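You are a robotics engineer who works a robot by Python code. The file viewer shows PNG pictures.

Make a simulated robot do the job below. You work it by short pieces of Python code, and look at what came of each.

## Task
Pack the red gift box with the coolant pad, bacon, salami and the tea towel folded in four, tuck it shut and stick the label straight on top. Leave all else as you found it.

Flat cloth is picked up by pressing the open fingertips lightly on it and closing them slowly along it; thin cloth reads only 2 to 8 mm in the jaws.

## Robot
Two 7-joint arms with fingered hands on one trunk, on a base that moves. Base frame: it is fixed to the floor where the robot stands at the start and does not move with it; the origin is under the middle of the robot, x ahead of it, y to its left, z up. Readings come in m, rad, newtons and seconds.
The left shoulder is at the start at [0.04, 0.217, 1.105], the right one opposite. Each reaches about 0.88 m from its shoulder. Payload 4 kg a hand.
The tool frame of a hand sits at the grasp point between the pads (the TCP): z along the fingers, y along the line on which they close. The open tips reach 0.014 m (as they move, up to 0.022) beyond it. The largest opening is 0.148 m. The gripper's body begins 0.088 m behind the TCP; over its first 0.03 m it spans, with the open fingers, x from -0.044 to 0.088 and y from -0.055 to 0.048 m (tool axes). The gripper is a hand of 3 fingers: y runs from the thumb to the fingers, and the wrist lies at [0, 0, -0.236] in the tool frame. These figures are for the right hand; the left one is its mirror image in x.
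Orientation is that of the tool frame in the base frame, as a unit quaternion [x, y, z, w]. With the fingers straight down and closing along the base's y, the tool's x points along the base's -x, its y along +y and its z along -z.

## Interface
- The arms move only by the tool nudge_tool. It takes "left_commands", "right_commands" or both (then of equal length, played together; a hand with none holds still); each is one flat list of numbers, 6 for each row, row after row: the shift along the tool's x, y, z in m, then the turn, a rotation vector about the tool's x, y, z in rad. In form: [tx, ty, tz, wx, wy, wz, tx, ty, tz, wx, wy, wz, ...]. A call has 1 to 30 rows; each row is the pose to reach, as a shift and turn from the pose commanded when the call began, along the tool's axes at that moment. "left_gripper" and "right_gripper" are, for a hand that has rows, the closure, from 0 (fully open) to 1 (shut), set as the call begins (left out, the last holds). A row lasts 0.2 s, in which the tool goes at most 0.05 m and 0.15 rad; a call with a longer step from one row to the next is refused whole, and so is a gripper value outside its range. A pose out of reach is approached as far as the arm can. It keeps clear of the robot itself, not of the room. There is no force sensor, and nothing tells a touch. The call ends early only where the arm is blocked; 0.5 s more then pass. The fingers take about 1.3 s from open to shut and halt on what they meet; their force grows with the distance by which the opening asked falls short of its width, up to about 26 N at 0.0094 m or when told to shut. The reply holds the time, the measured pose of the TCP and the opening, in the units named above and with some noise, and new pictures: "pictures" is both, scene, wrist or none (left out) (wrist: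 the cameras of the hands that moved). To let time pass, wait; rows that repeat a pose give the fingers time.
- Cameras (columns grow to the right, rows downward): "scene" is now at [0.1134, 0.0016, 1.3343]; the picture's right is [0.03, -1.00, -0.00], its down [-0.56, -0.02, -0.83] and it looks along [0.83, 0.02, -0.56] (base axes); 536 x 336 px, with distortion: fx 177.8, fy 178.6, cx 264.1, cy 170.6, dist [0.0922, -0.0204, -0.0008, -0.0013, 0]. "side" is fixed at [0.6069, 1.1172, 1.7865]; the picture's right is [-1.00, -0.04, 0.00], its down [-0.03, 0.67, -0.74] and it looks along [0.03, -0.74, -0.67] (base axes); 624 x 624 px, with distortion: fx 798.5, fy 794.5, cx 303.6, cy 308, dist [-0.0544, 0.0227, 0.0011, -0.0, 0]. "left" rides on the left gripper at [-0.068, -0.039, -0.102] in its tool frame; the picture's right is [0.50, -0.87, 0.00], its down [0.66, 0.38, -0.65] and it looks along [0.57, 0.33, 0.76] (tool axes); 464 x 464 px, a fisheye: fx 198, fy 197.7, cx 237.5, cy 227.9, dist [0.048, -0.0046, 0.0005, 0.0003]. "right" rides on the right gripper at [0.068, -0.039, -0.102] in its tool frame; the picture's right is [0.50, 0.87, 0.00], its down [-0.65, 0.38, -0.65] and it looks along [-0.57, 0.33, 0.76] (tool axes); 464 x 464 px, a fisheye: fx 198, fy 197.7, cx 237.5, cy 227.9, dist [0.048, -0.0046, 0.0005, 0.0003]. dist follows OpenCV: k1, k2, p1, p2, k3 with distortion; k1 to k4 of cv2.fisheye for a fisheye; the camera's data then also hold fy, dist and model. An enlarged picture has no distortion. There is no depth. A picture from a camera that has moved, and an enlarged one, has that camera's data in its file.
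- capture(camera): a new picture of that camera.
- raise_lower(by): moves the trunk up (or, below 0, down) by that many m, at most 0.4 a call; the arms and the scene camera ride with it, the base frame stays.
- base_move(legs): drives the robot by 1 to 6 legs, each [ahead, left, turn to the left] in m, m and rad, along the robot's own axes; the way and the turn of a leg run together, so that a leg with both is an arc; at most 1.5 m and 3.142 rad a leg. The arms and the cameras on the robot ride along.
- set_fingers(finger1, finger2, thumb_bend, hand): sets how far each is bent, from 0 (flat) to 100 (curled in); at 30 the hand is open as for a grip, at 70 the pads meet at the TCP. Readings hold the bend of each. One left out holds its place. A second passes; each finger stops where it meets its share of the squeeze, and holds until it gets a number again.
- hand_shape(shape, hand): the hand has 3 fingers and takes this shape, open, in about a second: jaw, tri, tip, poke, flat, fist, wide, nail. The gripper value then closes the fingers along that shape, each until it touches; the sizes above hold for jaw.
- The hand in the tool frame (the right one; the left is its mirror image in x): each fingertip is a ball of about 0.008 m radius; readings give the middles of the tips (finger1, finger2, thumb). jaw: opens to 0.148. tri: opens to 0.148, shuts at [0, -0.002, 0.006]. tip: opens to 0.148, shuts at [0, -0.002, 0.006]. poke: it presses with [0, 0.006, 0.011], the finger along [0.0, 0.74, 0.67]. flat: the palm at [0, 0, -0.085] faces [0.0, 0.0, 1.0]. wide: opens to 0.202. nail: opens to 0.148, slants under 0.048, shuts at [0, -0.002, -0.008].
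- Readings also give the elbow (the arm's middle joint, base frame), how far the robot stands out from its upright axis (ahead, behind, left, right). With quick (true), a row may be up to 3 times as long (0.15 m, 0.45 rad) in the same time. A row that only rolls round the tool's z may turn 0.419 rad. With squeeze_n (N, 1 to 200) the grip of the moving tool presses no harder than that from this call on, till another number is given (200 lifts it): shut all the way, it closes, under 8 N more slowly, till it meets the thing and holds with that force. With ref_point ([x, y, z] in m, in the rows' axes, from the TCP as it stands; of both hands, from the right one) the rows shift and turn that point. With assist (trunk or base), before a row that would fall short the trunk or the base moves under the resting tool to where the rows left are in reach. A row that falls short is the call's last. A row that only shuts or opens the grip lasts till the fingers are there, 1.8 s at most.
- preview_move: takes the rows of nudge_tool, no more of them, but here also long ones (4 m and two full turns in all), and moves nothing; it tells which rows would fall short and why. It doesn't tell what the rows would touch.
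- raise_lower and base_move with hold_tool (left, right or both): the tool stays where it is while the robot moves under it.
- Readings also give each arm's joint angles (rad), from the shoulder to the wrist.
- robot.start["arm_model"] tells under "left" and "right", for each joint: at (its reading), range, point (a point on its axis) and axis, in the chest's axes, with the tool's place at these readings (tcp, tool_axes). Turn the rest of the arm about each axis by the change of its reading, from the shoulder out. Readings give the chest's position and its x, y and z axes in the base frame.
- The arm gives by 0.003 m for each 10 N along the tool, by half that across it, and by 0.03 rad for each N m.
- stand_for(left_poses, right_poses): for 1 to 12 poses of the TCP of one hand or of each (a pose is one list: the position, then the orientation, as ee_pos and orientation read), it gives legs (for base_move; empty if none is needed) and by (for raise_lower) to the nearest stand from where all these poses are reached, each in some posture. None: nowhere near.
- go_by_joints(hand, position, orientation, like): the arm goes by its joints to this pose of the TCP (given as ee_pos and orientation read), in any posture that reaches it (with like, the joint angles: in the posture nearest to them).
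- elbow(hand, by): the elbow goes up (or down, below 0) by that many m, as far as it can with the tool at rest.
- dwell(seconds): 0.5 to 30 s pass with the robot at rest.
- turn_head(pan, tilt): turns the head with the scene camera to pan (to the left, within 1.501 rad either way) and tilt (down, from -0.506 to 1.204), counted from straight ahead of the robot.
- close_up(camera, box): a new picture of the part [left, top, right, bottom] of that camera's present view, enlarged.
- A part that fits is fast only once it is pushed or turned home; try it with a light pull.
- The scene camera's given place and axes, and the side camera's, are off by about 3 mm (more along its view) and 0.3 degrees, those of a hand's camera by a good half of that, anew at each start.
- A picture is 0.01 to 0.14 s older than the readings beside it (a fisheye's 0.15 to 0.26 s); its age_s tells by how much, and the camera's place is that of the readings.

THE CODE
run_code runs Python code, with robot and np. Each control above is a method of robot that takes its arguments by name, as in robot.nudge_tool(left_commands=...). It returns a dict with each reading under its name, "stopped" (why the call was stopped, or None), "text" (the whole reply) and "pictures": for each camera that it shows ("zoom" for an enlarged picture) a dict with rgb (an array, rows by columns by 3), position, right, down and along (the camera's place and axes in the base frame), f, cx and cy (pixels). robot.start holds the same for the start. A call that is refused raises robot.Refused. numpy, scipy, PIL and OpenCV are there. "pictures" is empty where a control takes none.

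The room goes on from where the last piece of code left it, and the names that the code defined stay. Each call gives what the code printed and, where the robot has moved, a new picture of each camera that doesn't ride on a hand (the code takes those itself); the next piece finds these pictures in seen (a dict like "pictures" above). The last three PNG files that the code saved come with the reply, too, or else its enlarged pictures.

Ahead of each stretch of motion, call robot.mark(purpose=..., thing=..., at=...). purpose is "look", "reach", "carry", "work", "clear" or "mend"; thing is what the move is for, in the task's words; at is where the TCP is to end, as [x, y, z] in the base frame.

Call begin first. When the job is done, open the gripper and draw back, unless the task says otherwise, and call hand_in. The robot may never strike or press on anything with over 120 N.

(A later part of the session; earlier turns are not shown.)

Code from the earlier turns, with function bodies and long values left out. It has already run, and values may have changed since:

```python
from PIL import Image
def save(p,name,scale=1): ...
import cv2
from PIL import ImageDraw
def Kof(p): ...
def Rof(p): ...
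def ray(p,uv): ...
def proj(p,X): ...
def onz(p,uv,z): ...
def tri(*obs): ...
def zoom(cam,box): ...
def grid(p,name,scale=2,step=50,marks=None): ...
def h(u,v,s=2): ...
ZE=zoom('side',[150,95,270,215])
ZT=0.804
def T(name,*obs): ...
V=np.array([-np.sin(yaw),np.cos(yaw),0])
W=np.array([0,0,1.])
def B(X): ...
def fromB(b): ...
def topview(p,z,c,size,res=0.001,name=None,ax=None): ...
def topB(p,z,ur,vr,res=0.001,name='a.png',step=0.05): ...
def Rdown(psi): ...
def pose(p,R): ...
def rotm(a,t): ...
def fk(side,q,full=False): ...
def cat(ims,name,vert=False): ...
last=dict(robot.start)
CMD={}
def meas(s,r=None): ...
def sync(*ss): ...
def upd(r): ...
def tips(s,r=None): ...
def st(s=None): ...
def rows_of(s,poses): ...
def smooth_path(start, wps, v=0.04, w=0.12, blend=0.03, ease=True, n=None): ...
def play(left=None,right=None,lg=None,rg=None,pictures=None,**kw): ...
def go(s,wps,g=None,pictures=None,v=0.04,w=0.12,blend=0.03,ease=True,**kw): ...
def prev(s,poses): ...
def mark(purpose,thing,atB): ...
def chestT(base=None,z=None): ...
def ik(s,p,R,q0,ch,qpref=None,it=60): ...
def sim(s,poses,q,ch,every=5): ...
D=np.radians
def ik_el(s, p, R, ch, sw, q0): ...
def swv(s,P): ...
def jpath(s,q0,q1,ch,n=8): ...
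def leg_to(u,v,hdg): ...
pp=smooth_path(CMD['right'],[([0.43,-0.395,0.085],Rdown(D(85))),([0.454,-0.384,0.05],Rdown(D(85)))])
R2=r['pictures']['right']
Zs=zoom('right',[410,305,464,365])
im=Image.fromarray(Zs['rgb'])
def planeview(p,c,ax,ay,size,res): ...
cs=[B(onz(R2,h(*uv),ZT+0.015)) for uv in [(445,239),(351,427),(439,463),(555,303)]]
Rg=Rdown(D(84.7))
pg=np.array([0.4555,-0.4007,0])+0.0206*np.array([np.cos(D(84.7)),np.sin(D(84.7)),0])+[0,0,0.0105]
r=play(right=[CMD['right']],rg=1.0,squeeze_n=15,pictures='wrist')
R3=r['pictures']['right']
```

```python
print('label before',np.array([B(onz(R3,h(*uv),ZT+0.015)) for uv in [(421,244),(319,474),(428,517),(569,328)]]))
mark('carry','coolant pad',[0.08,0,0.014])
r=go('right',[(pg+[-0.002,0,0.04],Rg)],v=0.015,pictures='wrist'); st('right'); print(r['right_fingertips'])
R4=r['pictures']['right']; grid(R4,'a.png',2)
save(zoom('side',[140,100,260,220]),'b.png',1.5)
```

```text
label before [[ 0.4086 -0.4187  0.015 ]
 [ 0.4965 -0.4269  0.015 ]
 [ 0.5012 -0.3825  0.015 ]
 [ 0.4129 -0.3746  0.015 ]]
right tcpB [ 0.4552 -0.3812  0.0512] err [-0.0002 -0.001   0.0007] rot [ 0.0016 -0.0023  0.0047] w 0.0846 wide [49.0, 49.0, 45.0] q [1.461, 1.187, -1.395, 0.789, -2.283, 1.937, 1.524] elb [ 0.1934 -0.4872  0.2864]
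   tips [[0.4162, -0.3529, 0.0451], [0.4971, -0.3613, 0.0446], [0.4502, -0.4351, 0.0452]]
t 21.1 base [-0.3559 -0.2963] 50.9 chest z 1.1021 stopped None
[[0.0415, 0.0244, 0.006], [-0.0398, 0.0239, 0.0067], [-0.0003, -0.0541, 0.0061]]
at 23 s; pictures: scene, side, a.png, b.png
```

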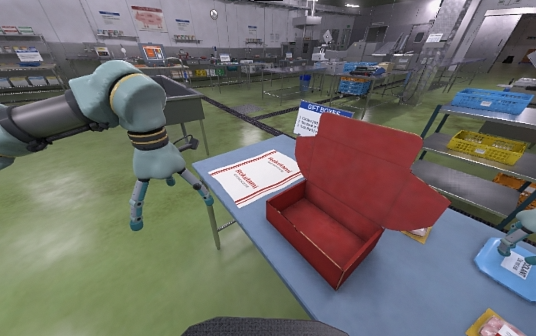

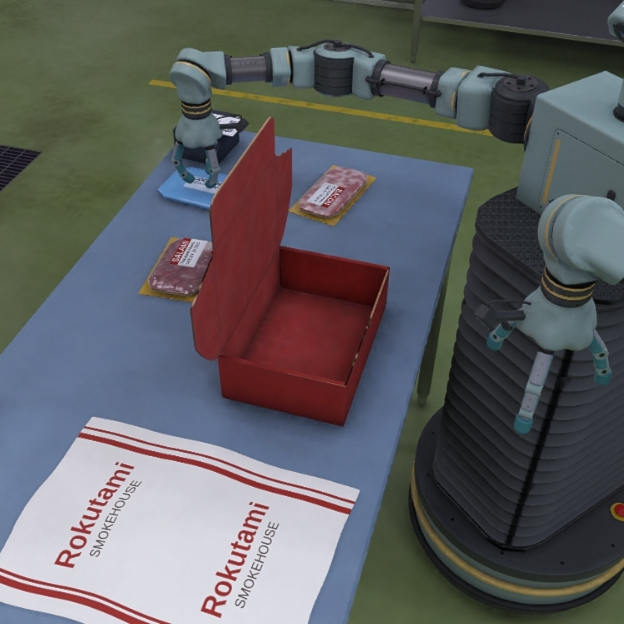

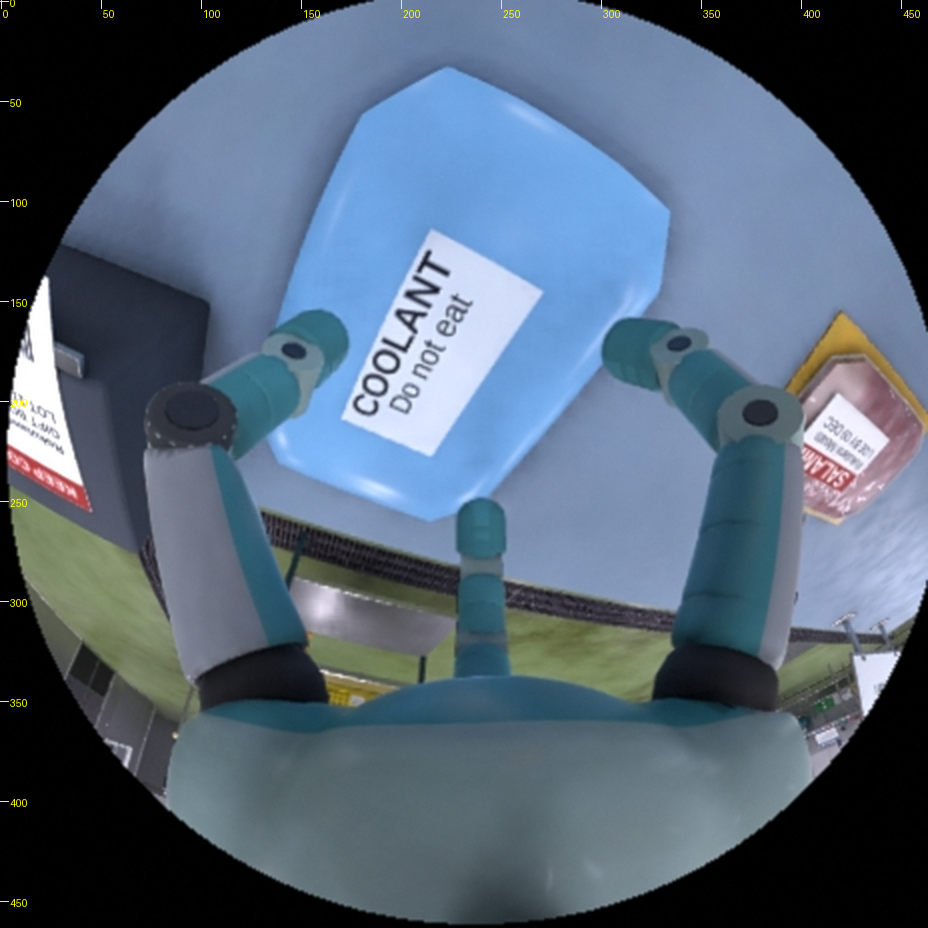

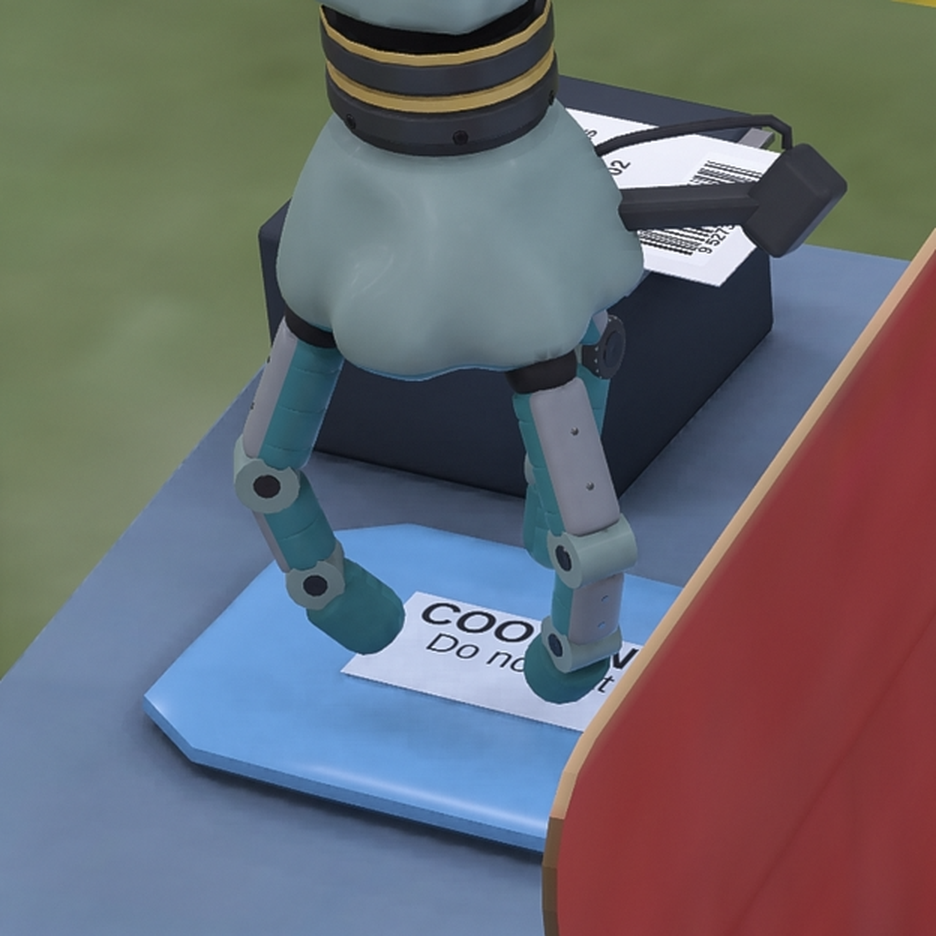

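```python
def circ(p,name,Xs,rad=0.008,scale=2,extra=None):
    im=Image.fromarray(p['rgb']); im=im.resize((int(im.width*scale),int(im.height*scale)),Image.LANCZOS); d=ImageDraw.Draw(im)
    for X in Xs:
        v=X-p['position']; v/=np.linalg.norm(v); a=np.cross(v,[0.3,0.2,1]); a/=np.linalg.norm(a); b=np.cross(v,a)
        t=np.linspace(0,2*np.pi,40); uv=(proj(p,X+rad*(np.outer(np.cos(t),a)+np.outer(np.sin(t),b)))+.5)*scale
        d.line([tuple(x) for x in uv],fill=(255,255,0))
    for L in (extra or []):
        L=np.array(L); LL=np.concatenate([np.linspace(L[i],L[i+1],10) for i in range(len(L)-1)])
        d.line([tuple(x) for x in (proj(p,LL)+.5)*scale],fill=(0,255,0))
    if name: im.save(name)
    return im
Zs=zoom('side',[145,135,235,225])
circ(Zs,'b.png',[fromB(t) for t in tips('right')])
circ(R3,'a.png',[fromB(t) for t in [[0.3975, -0.3364, 0.0065], [0.526, -0.3479, 0.0085], [0.4482, -0.4677, 0.0101]]],scale=2.5)
for a,b,c in [((463,75),(442,26),(448,67)),((376,122),(328,92),(362,115)),((680,223),(730,226),(670,212)),((435,525),(428,575),(430,521))]:
    X,e=tri((R2,h(*a)),(R3,h(*b)),(R4,h(*c)));print(B(X),e)
for a,b,c in [((445,239),(421,244),(432,229)),((351,427),(319,474),(342,418)),((439,463),(428,517),(432,457)),((555,303),(569,328),(543,292))]:
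    X,e=tri((R2,h(*a)),(R3,h(*b)),(R4,h(*c)));print('lab',B(X),e)
for a,b,c,d_ in [((351,427),(319,474),(342,418),(453,840)),((439,463),(428,517),(432,457),(352,947))]:
    X,e=tri((R2,h(*a)),(R3,h(*b)),(R4,h(*c)),(ZE,h(*d_)));print('lab+side',B(X),e)
for a,b,d_ in [((435,525),(428,575),(90,979)),((484,511),(490,552),(154,1048))]:
    X,e=tri((R2,h(*a)),(ZE,h(*d_)));print('corner+side',B(X),e)
```

```text
[ 0.3558 -0.4364  0.0058] [0.0003, 0.0003, 0.0001]
[ 0.3807 -0.4556  0.0078] [0.0001, 0.0001, 0.0002]
[ 0.3638 -0.3464  0.0072] [0.0005, 0.0002, 0.0003]
[ 0.5564 -0.3646  0.0054] [0.0004, 0.0005, 0.0005]
lab [ 0.4078 -0.4185  0.0191] [0.0001, 0.0001, 0.0001]
lab [ 0.4991 -0.4271  0.0129] [0.0007, 0.0002, 0.0005]
lab [ 0.502  -0.3826  0.0144] [0.0002, 0.0003, 0.0003]
lab [ 0.4125 -0.375   0.0164] [0.0004, 0.0002, 0.0002]
lab+side [ 0.499  -0.4271  0.0149] [0.0011, 0.0016, 0.0015, 0.004]
lab+side [ 0.5032 -0.3826  0.0149] [0.0015, 0.0013, 0.0011, 0.0038]
corner+side [ 0.5579 -0.3653  0.0075] [0.0029, 0.0029]
corner+side [ 0.5336 -0.3452  0.0081] [0.0028, 0.0028]
at 24 s; pictures: b.png, a.png
```

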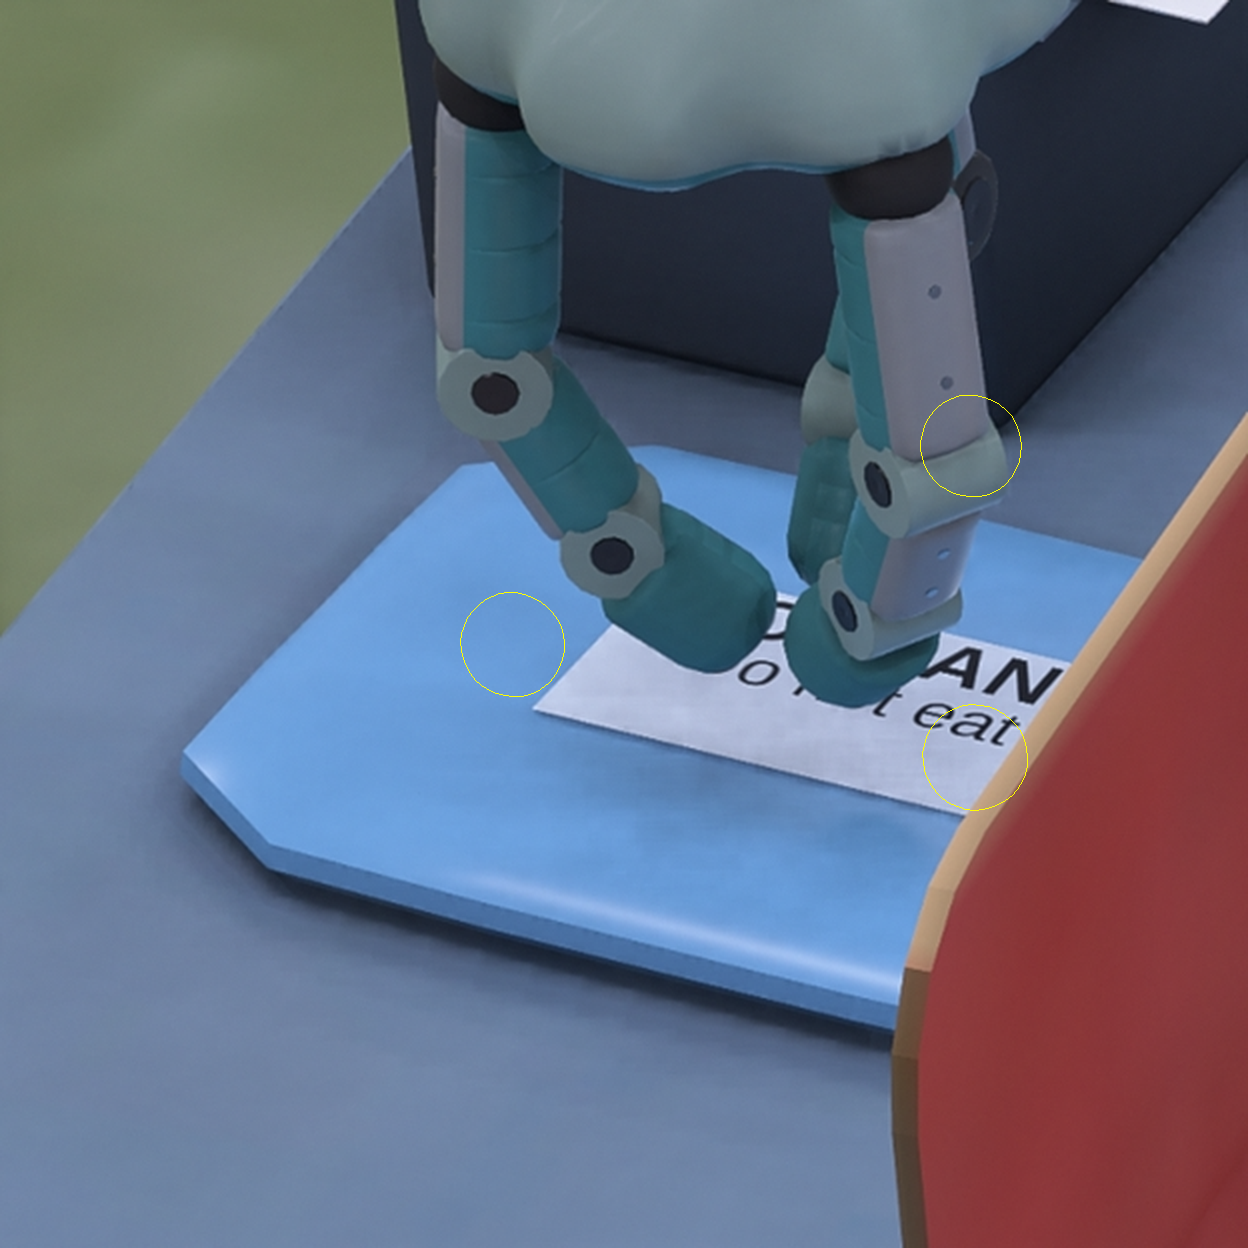

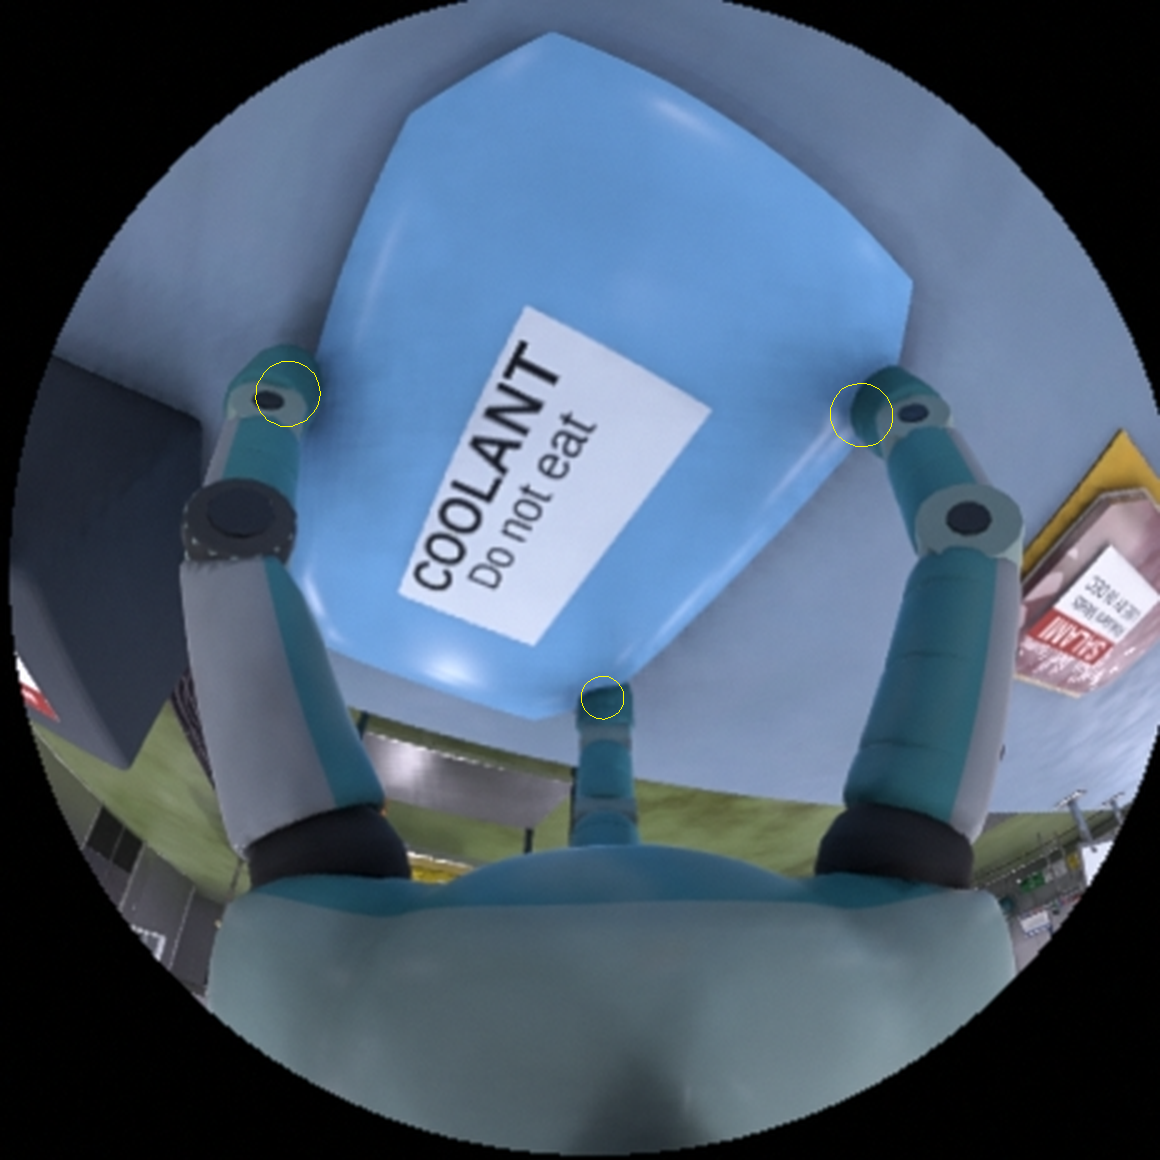

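```python
mark('mend','coolant pad',pg)
pg2=np.array([0.4565,-0.4007,0])+0.0206*np.array([np.cos(D(84.7)),np.sin(D(84.7)),0])
r=play(right=[CMD['right']],rg=0.08,squeeze_n=200); print(r['right_width'],r['right_fingertips'],r['t'])
if r['right_width']>0.175:
    go('right',[(pg2+[0,0,0.003],Rg)],v=0.02); st('right')
    for g,z in [(0.17,0.0065),(0.24,0.0105)]:
        r=play(right=[(fromB(pg2+[0,0,z]),Rg)]*2,rg=g); st('right'); print(g,0.202*(1-g),r['right_fingertips'])
    R5=robot.capture(camera='right')['pictures']['right']; circ(R5,'a.png',[fromB(t) for t in tips('right')],scale=2.5)
    Zs=zoom('side',[145,135,235,225]); circ(Zs,'b.png',[fromB(t) for t in tips('right')])
```

```text
0.1841 [[0.0866, 0.0503, -0.0055], [-0.0876, 0.0497, -0.0062], [-0.0012, -0.1008, -0.0067]] 25.8
right tcpB [ 0.4582 -0.3827  0.0035] err [-0.0002 -0.0025  0.0005] rot [ 0.002  -0.0003  0.0047] w 0.1841 wide [14.0, 14.0, 10.0] q [1.332, 1.157, -1.349, 0.733, -2.204, 1.81, 1.555] elb [ 0.1928 -0.478   0.2648]
   tips [[0.3769, -0.3242, 0.0089], [0.5502, -0.3417, 0.0096], [0.4496, -0.4831, 0.0104]]
t 27.1 base [-0.3559 -0.2963] 50.9 chest z 1.1021 stopped None
right tcpB [ 0.4576 -0.3827  0.0083] err [-0.0008 -0.0025  0.0018] rot [ 0.0016 -0.0023  0.0047] w 0.1679 wide [27.0, 27.0, 17.0] q [1.339, 1.162, -1.351, 0.74, -2.21, 1.817, 1.553] elb [ 0.1926 -0.4782  0.2628]
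   tips [[0.3865, -0.3326, 0.0063], [0.5355, -0.3474, 0.0054], [0.4492, -0.4709, 0.0071]]
t 28.0 base [-0.3559 -0.2963] 50.9 chest z 1.1021 stopped None
0.17 0.16766 [[0.0756, 0.0429, 0.0018], [-0.0741, 0.0427, 0.003], [-0.0002, -0.0886, 0.0013]]
right tcpB [ 0.458 -0.382  0.012] err [-0.0004 -0.0019  0.0015] rot [ 0.0059 -0.001   0.0047] w 0.1494 wide [28.0, 27.0, 27.0] q [1.353, 1.162, -1.358, 0.742, -2.22, 1.831, 1.55] elb [ 0.1889 -0.4766  0.2689]
   tips [[0.3884, -0.3327, 0.008], [0.5354, -0.3466, 0.0074], [0.4499, -0.4676, 0.009]]
t 29.1 base [-0.3559 -0.2963] 50.9 chest z 1.1021 stopped None
0.24 0.15352000000000002 [[0.074, 0.0424, 0.0037], [-0.0736, 0.0428, 0.0044], [-0.0003, -0.0859, 0.0035]]
at 29 s; pictures: scene, side, a.png, b.png
```

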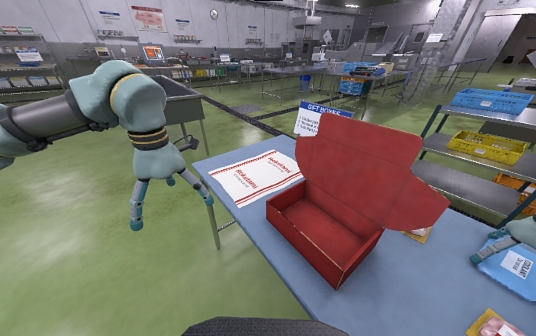

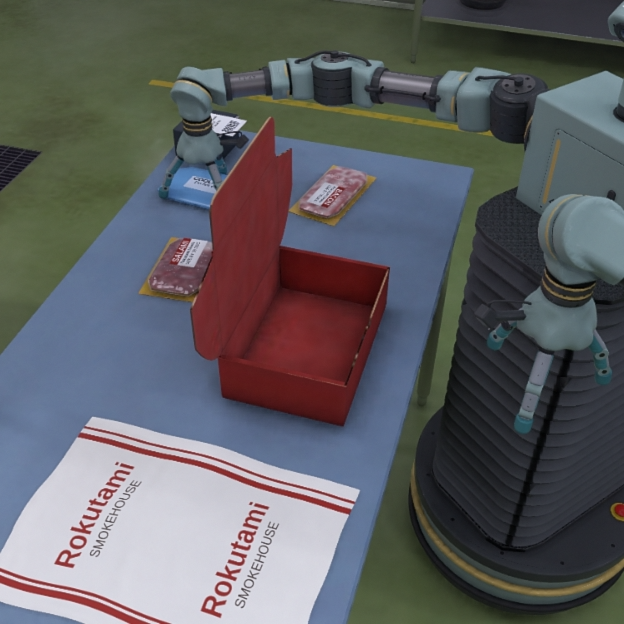

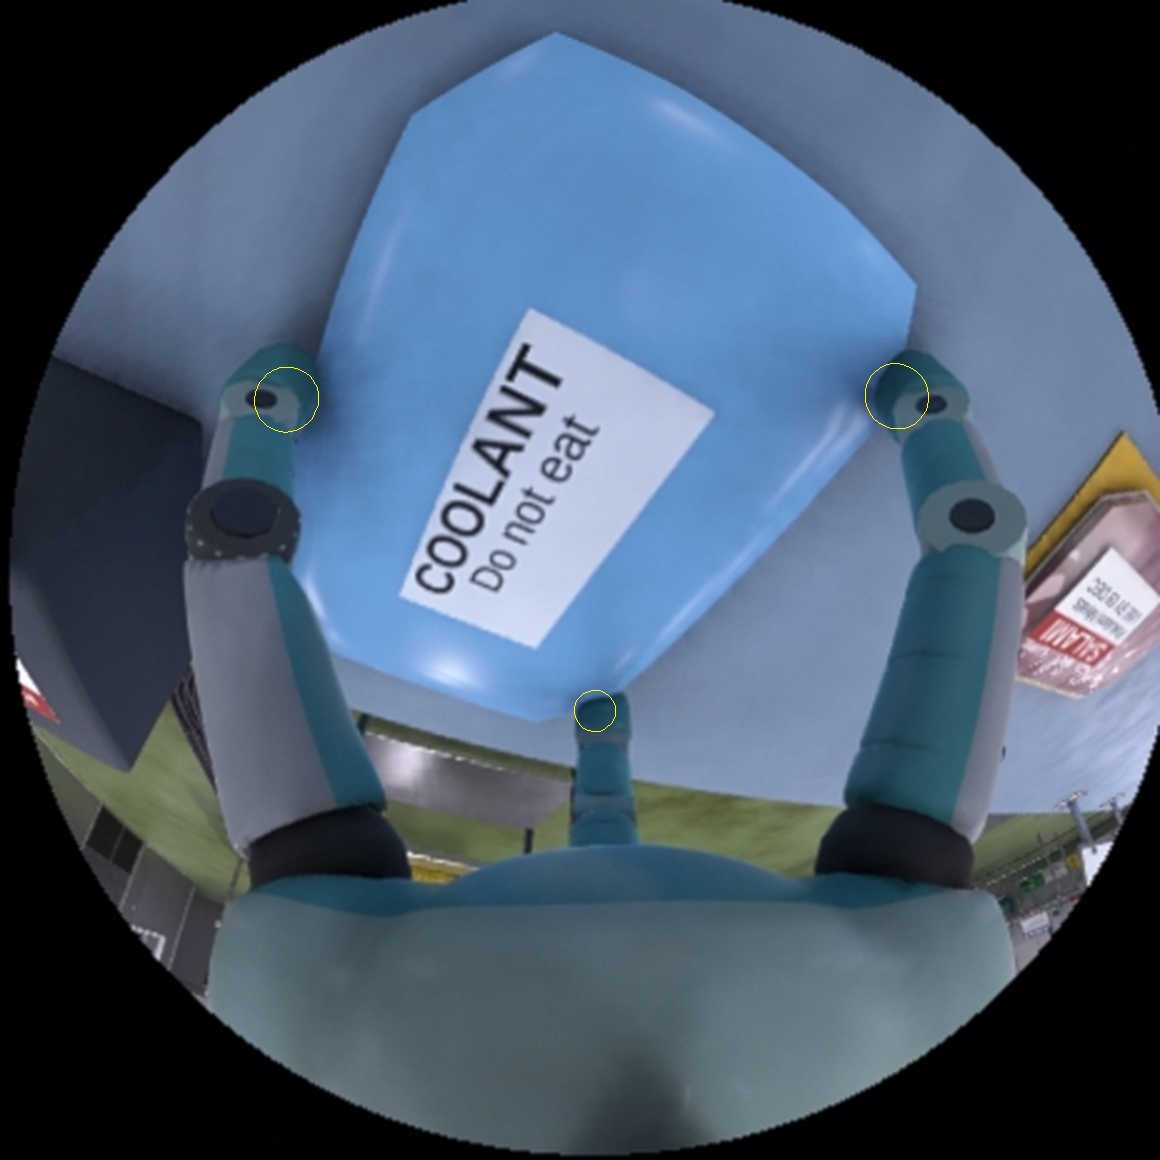

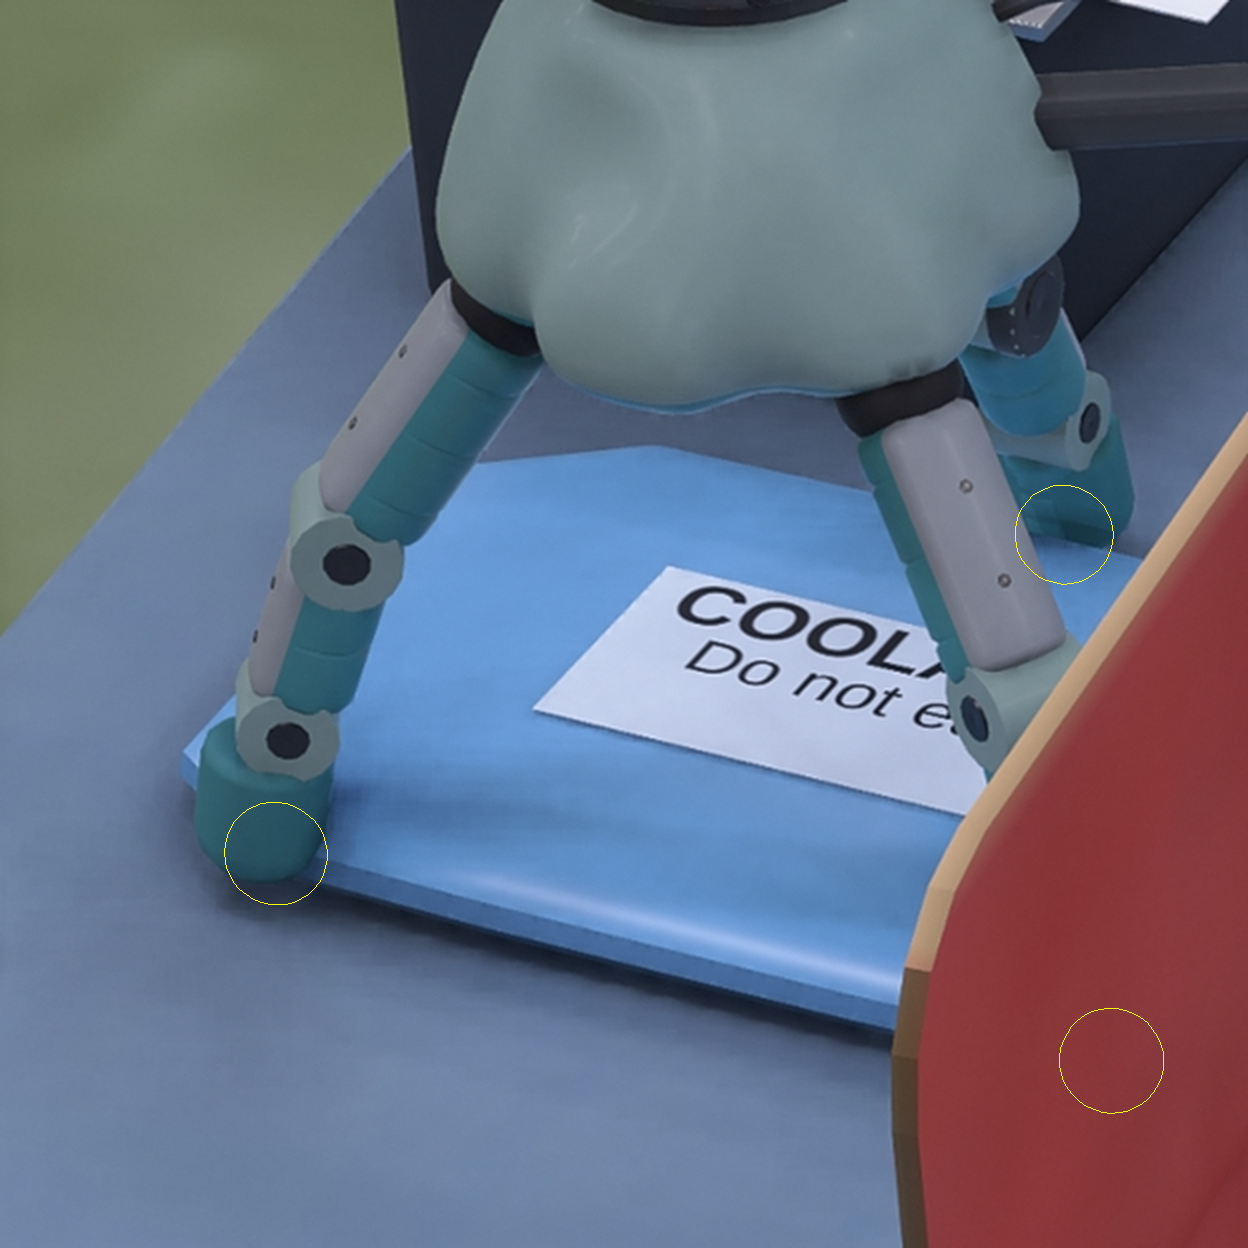

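```python
for g,z in [(0.30,0.0105),(0.35,0.012)]:
    r=play(right=[(fromB(pg2+[0,0,z]),Rg)]*2,rg=g); st('right'); print(g,0.202*(1-g),r['right_fingertips'])
    if r['right_width']>0.202*(1-g)+0.004: break
R6=robot.capture(camera='right')['pictures']['right']; circ(R6,'a.png',[fromB(t) for t in tips('right')],scale=2.5)
Zs=zoom('side',[145,135,235,225]); circ(Zs,'b.png',[fromB(t) for t in tips('right')])
```

```text
right tcpB [ 0.4572 -0.3829  0.0144] err [-0.0013 -0.0027  0.0039] rot [ 0.0013 -0.0043  0.0067] w 0.147 wide [32.0, 31.0, 29.0] q [1.354, 1.161, -1.356, 0.737, -2.218, 1.831, 1.546] elb [ 0.1889 -0.4766  0.2689]
   tips [[0.3934, -0.3364, 0.0074], [0.5281, -0.3495, 0.0075], [0.4486, -0.4679, 0.0098]]
t 30.5 base [-0.3559 -0.2963] 50.9 chest z 1.1027 stopped None
0.3 0.1414 [[0.0681, 0.0399, 0.0067], [-0.0673, 0.0403, 0.0071], [0.0001, -0.0854, 0.0047]]
at 31 s; pictures: scene, side, a.png, b.png
```

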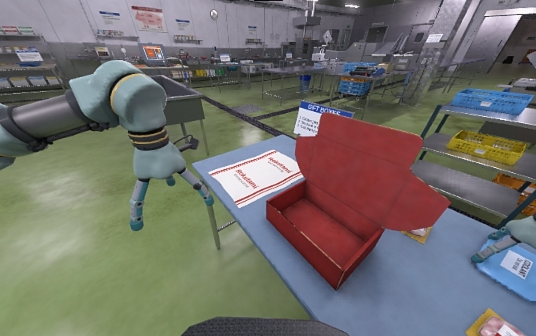

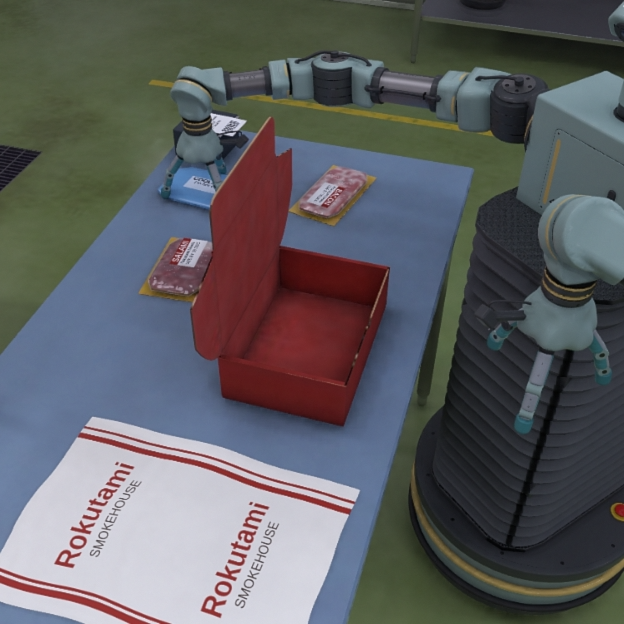

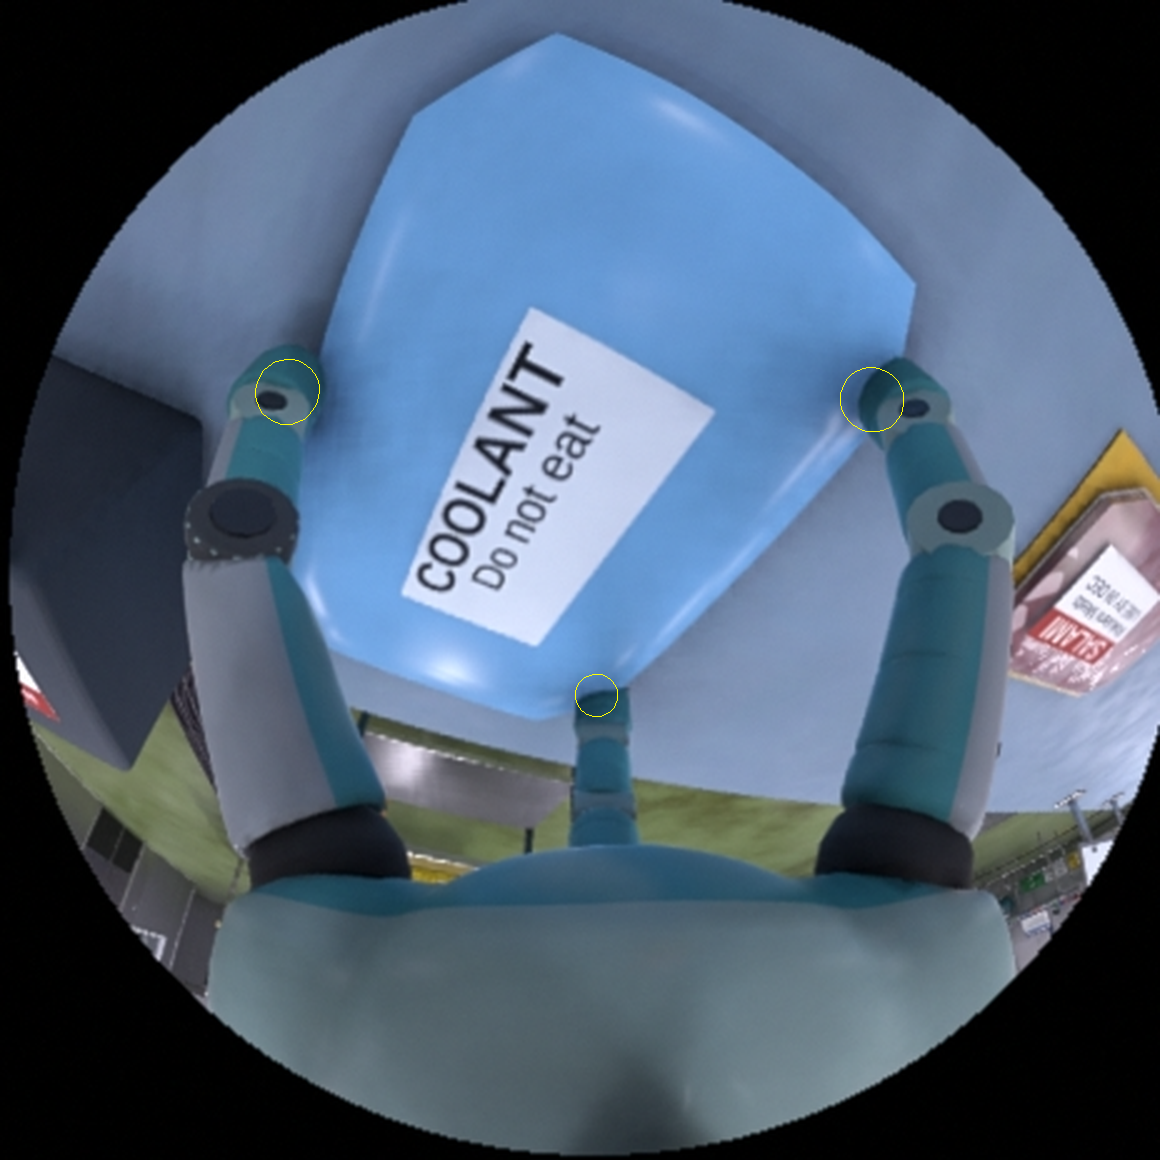

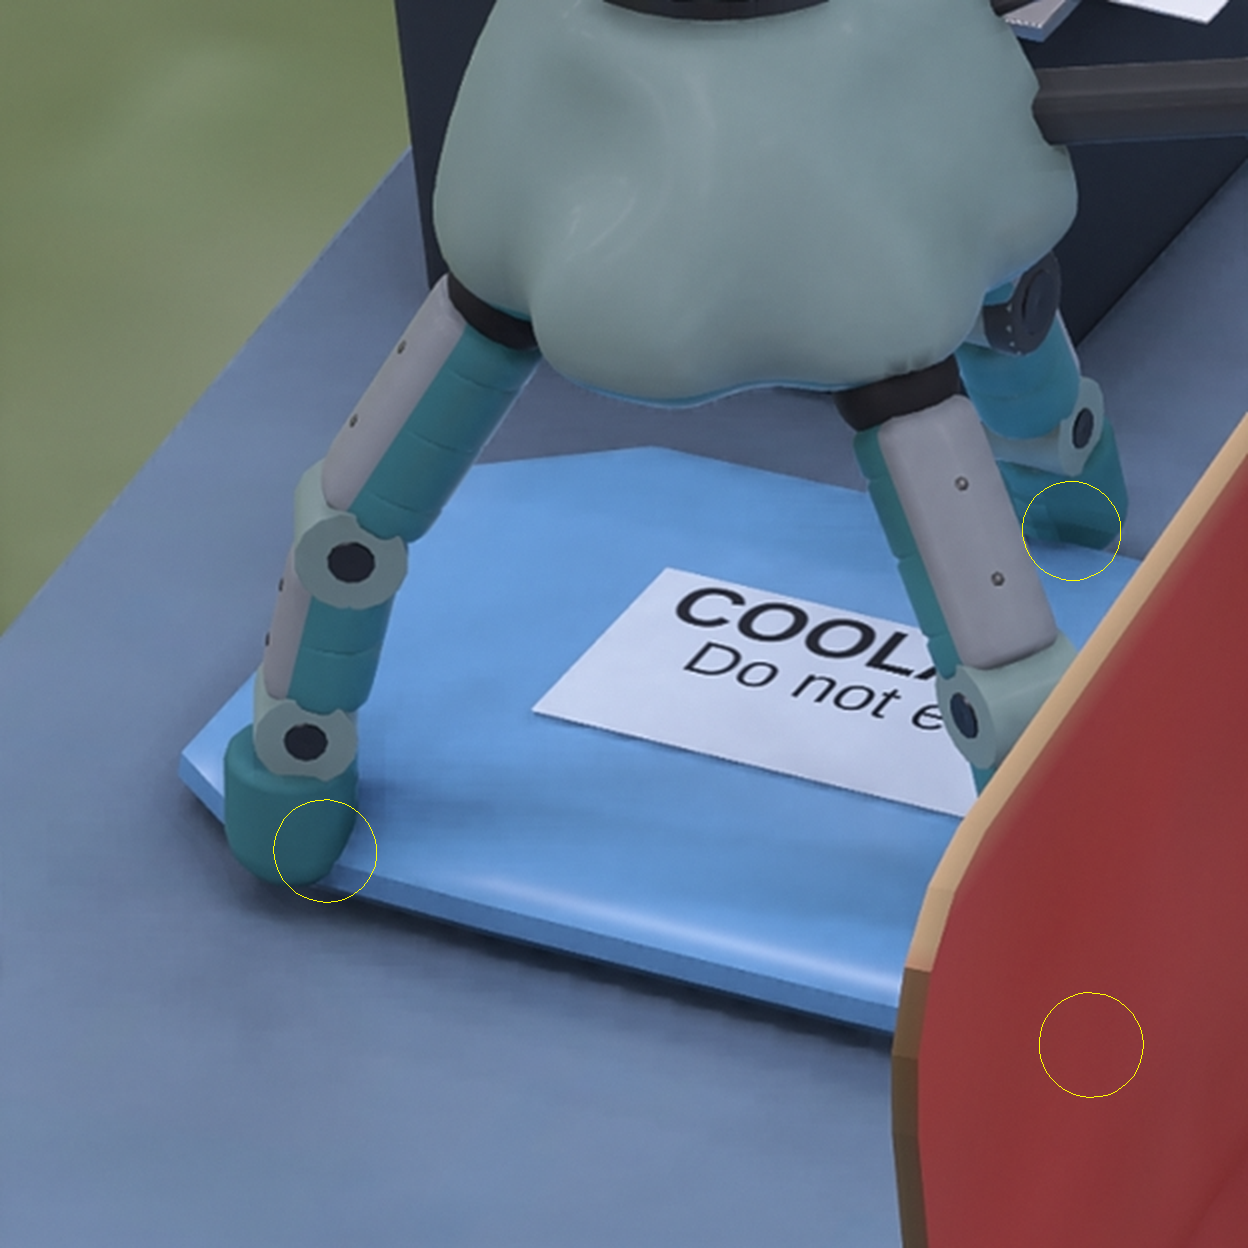

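```python
r=play(right=[(fromB(pg2+[0,0,0.007]),Rg)]*2); st('right'); print(r['right_fingertips'])
Zs1=zoom('side',[145,135,235,225]); i1=circ(Zs1,None,[fromB(t) for t in tips('right')],scale=1)
r=go('right',[(pg2+[0,0,0.032],Rg)],v=0.005); st('right'); print(r['right_fingertips'])
Zs2=zoom('side',[145,135,235,225]); i2=circ(Zs2,None,[fromB(t) for t in tips('right')],scale=1)
cat([i1,i2],'b.png')
R7=robot.capture(camera='right')['pictures']['right']; circ(R7,'a.png',[fromB(t) for t in tips('right')],scale=2)
```

```text
right tcpB [ 0.458  -0.3812  0.0121] err [-0.0004 -0.001   0.0051] rot [ 0.0032 -0.0046  0.0067] w 0.1467 wide [32.0, 31.0, 29.0] q [1.353, 1.157, -1.356, 0.728, -2.218, 1.827, 1.545] elb [ 0.1921 -0.4752  0.2668]
   tips [[0.3943, -0.3348, 0.005], [0.531, -0.3489, 0.0063], [0.4495, -0.4662, 0.0077]]
t 31.1 base [-0.3559 -0.2963] 50.9 chest z 1.1015 stopped None
[[0.0681, 0.0399, 0.0067], [-0.0694, 0.0394, 0.006], [0.0001, -0.0854, 0.0047]]
right tcpB [ 0.4593 -0.3813  0.0331] err [ 0.0009 -0.0011  0.0011] rot [-0.0003 -0.002   0.0027] w 0.1382 wide [32.0, 32.0, 33.0] q [1.412, 1.166, -1.377, 0.745, -2.251, 1.885, 1.524] elb [ 0.1922 -0.4775  0.2762]
   tips [[0.3963, -0.3361, 0.0265], [0.5298, -0.3493, 0.0273], [0.4522, -0.4593, 0.0275]]
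t 33.0 base [-0.3559 -0.2963] 50.9 chest z 1.1024 stopped None
[[0.067, 0.039, 0.0065], [-0.0671, 0.0385, 0.0059], [-0.0003, -0.0784, 0.0056]]
at 33 s; pictures: scene, side, b.png, a.png
```

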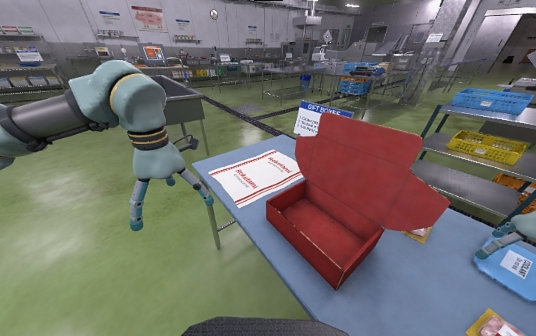

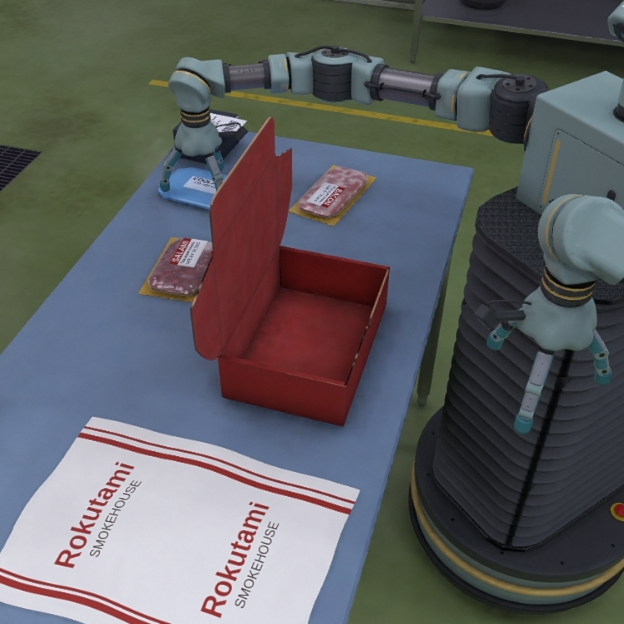

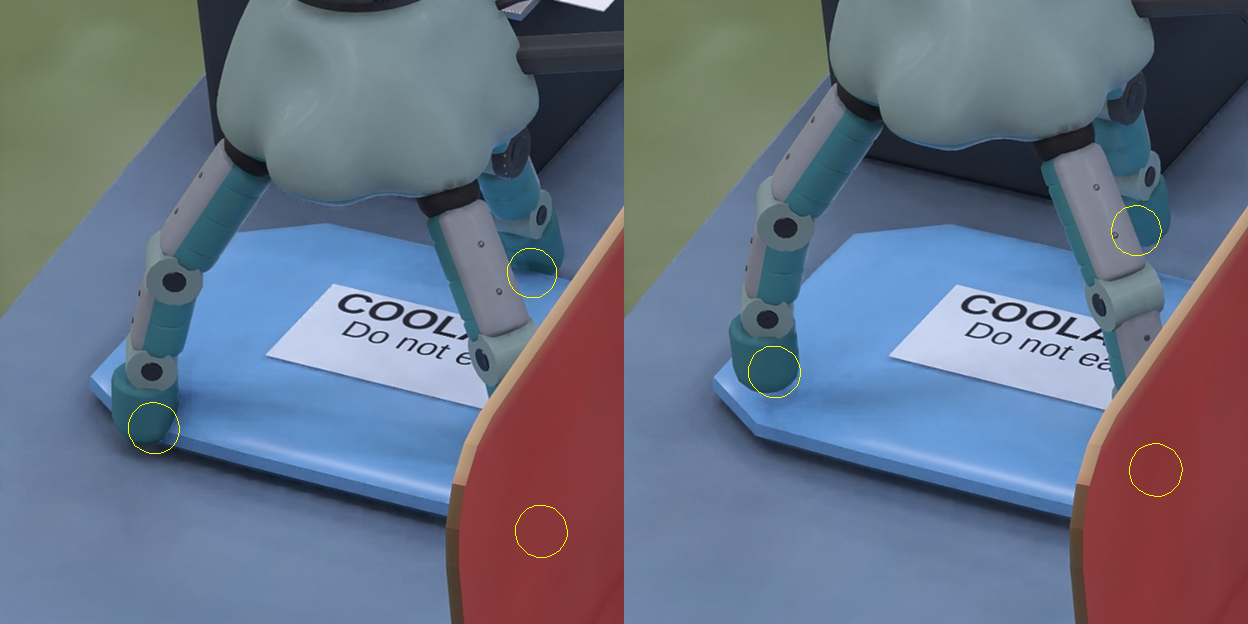

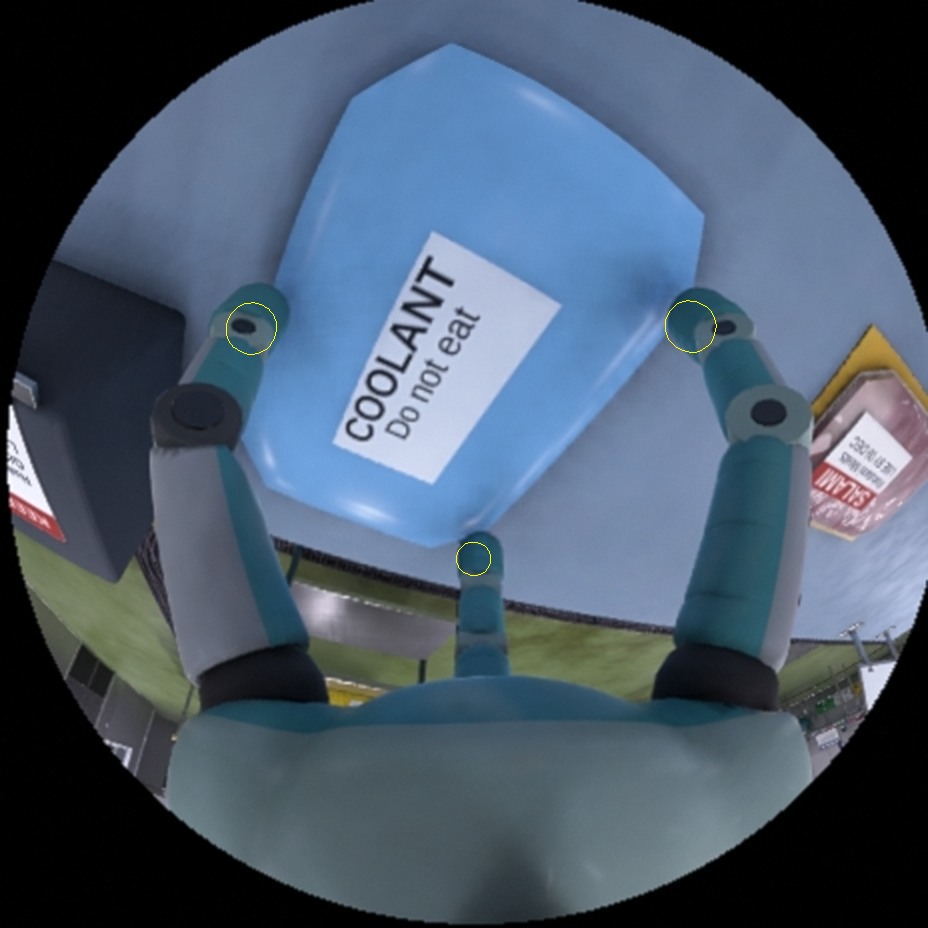

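```python
pg3=np.array([0.456,-0.4003,0])+0.0135*np.array([np.cos(D(84.7)),np.sin(D(84.7)),0])
mark('mend','coolant pad',pg3+[0,0,0.011])
def rr(s='right'): 
    t=np.array(last[s+'_fingertips']); return np.hypot(t[:,0],t[:,1]).round(4)
r=go('right',[(pg3+[0,0,0.028],Rg)],g=0.08,v=0.004); print(r['right_width'],rr())
go('right',[(pg3+[0,0,0.004],Rg)],v=0.012); st('right')
for g,z in [(0.25,0.009),(0.33,0.0105),(0.39,0.0105),(0.45,0.0105)]:
    r=play(right=[(fromB(pg3+[0,0,z]),Rg)]*3,rg=g); st('right'); rc=(0.202*(1-g)+0.0165)/2; print('>>',g,rc,rr())
    if (rr()>rc+0.003).all(): break
R8=robot.capture(camera='right')['pictures']['right']; circ(R8,'a.png',[fromB(t) for t in tips('right')],scale=2)
Zs=zoom('side',[145,135,235,225]); circ(Zs,'b.png',[fromB(t) for t in tips('right')])
```

```text
0.184 [0.1009 0.0994 0.1   ]
right tcpB [ 0.4575 -0.3889  0.0039] err [ 0.0003 -0.002  -0.0001] rot [-0.0003 -0.002   0.0027] w 0.184 wide [15.0, 15.0, 9.0] q [1.326, 1.169, -1.347, 0.735, -2.199, 1.806, 1.546] elb [ 0.1899 -0.4835  0.2617]
   tips [[0.375, -0.3308, 0.0095], [0.5477, -0.3471, 0.0098], [0.4481, -0.4884, 0.0109]]
t 35.5 base [-0.3559 -0.2963] 50.9 chest z 1.1024 stopped None
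right tcpB [ 0.4565 -0.3869  0.0097] err [-0.0008 -0.      0.0007] rot [-0.0003 -0.002   0.0027] w 0.1566 wide [27.0, 26.0, 26.0] q [1.34, 1.175, -1.351, 0.745, -2.208, 1.819, 1.546] elb [ 0.191  -0.4865  0.2687]
   tips [[0.3868, -0.3367, 0.0055], [0.5358, -0.3498, 0.0071], [0.4482, -0.4708, 0.0052]]
t 36.6 base [-0.3559 -0.2963] 51.0 chest z 1.1024 stopped None
>> 0.25 0.08400000000000002 [0.0858 0.0876 0.0843]
right tcpB [ 0.4569 -0.3868  0.0109] err [-0.0003  0.0001  0.0004] rot [-0.0003 -0.002   0.0027] w 0.1478 wide [30.0, 29.0, 31.0] q [1.346, 1.176, -1.353, 0.749, -2.21, 1.824, 1.546] elb [ 0.1938 -0.4839  0.2663]
   tips [[0.3899, -0.3394, 0.0068], [0.5327, -0.3523, 0.0059], [0.4487, -0.4707, 0.0064]]
t 37.6 base [-0.3559 -0.2963] 50.9 chest z 1.1024 stopped None
>> 0.33 0.07591999999999999 [0.0821 0.0832 0.0843]
at 38 s; pictures: scene, side, a.png, b.png
```

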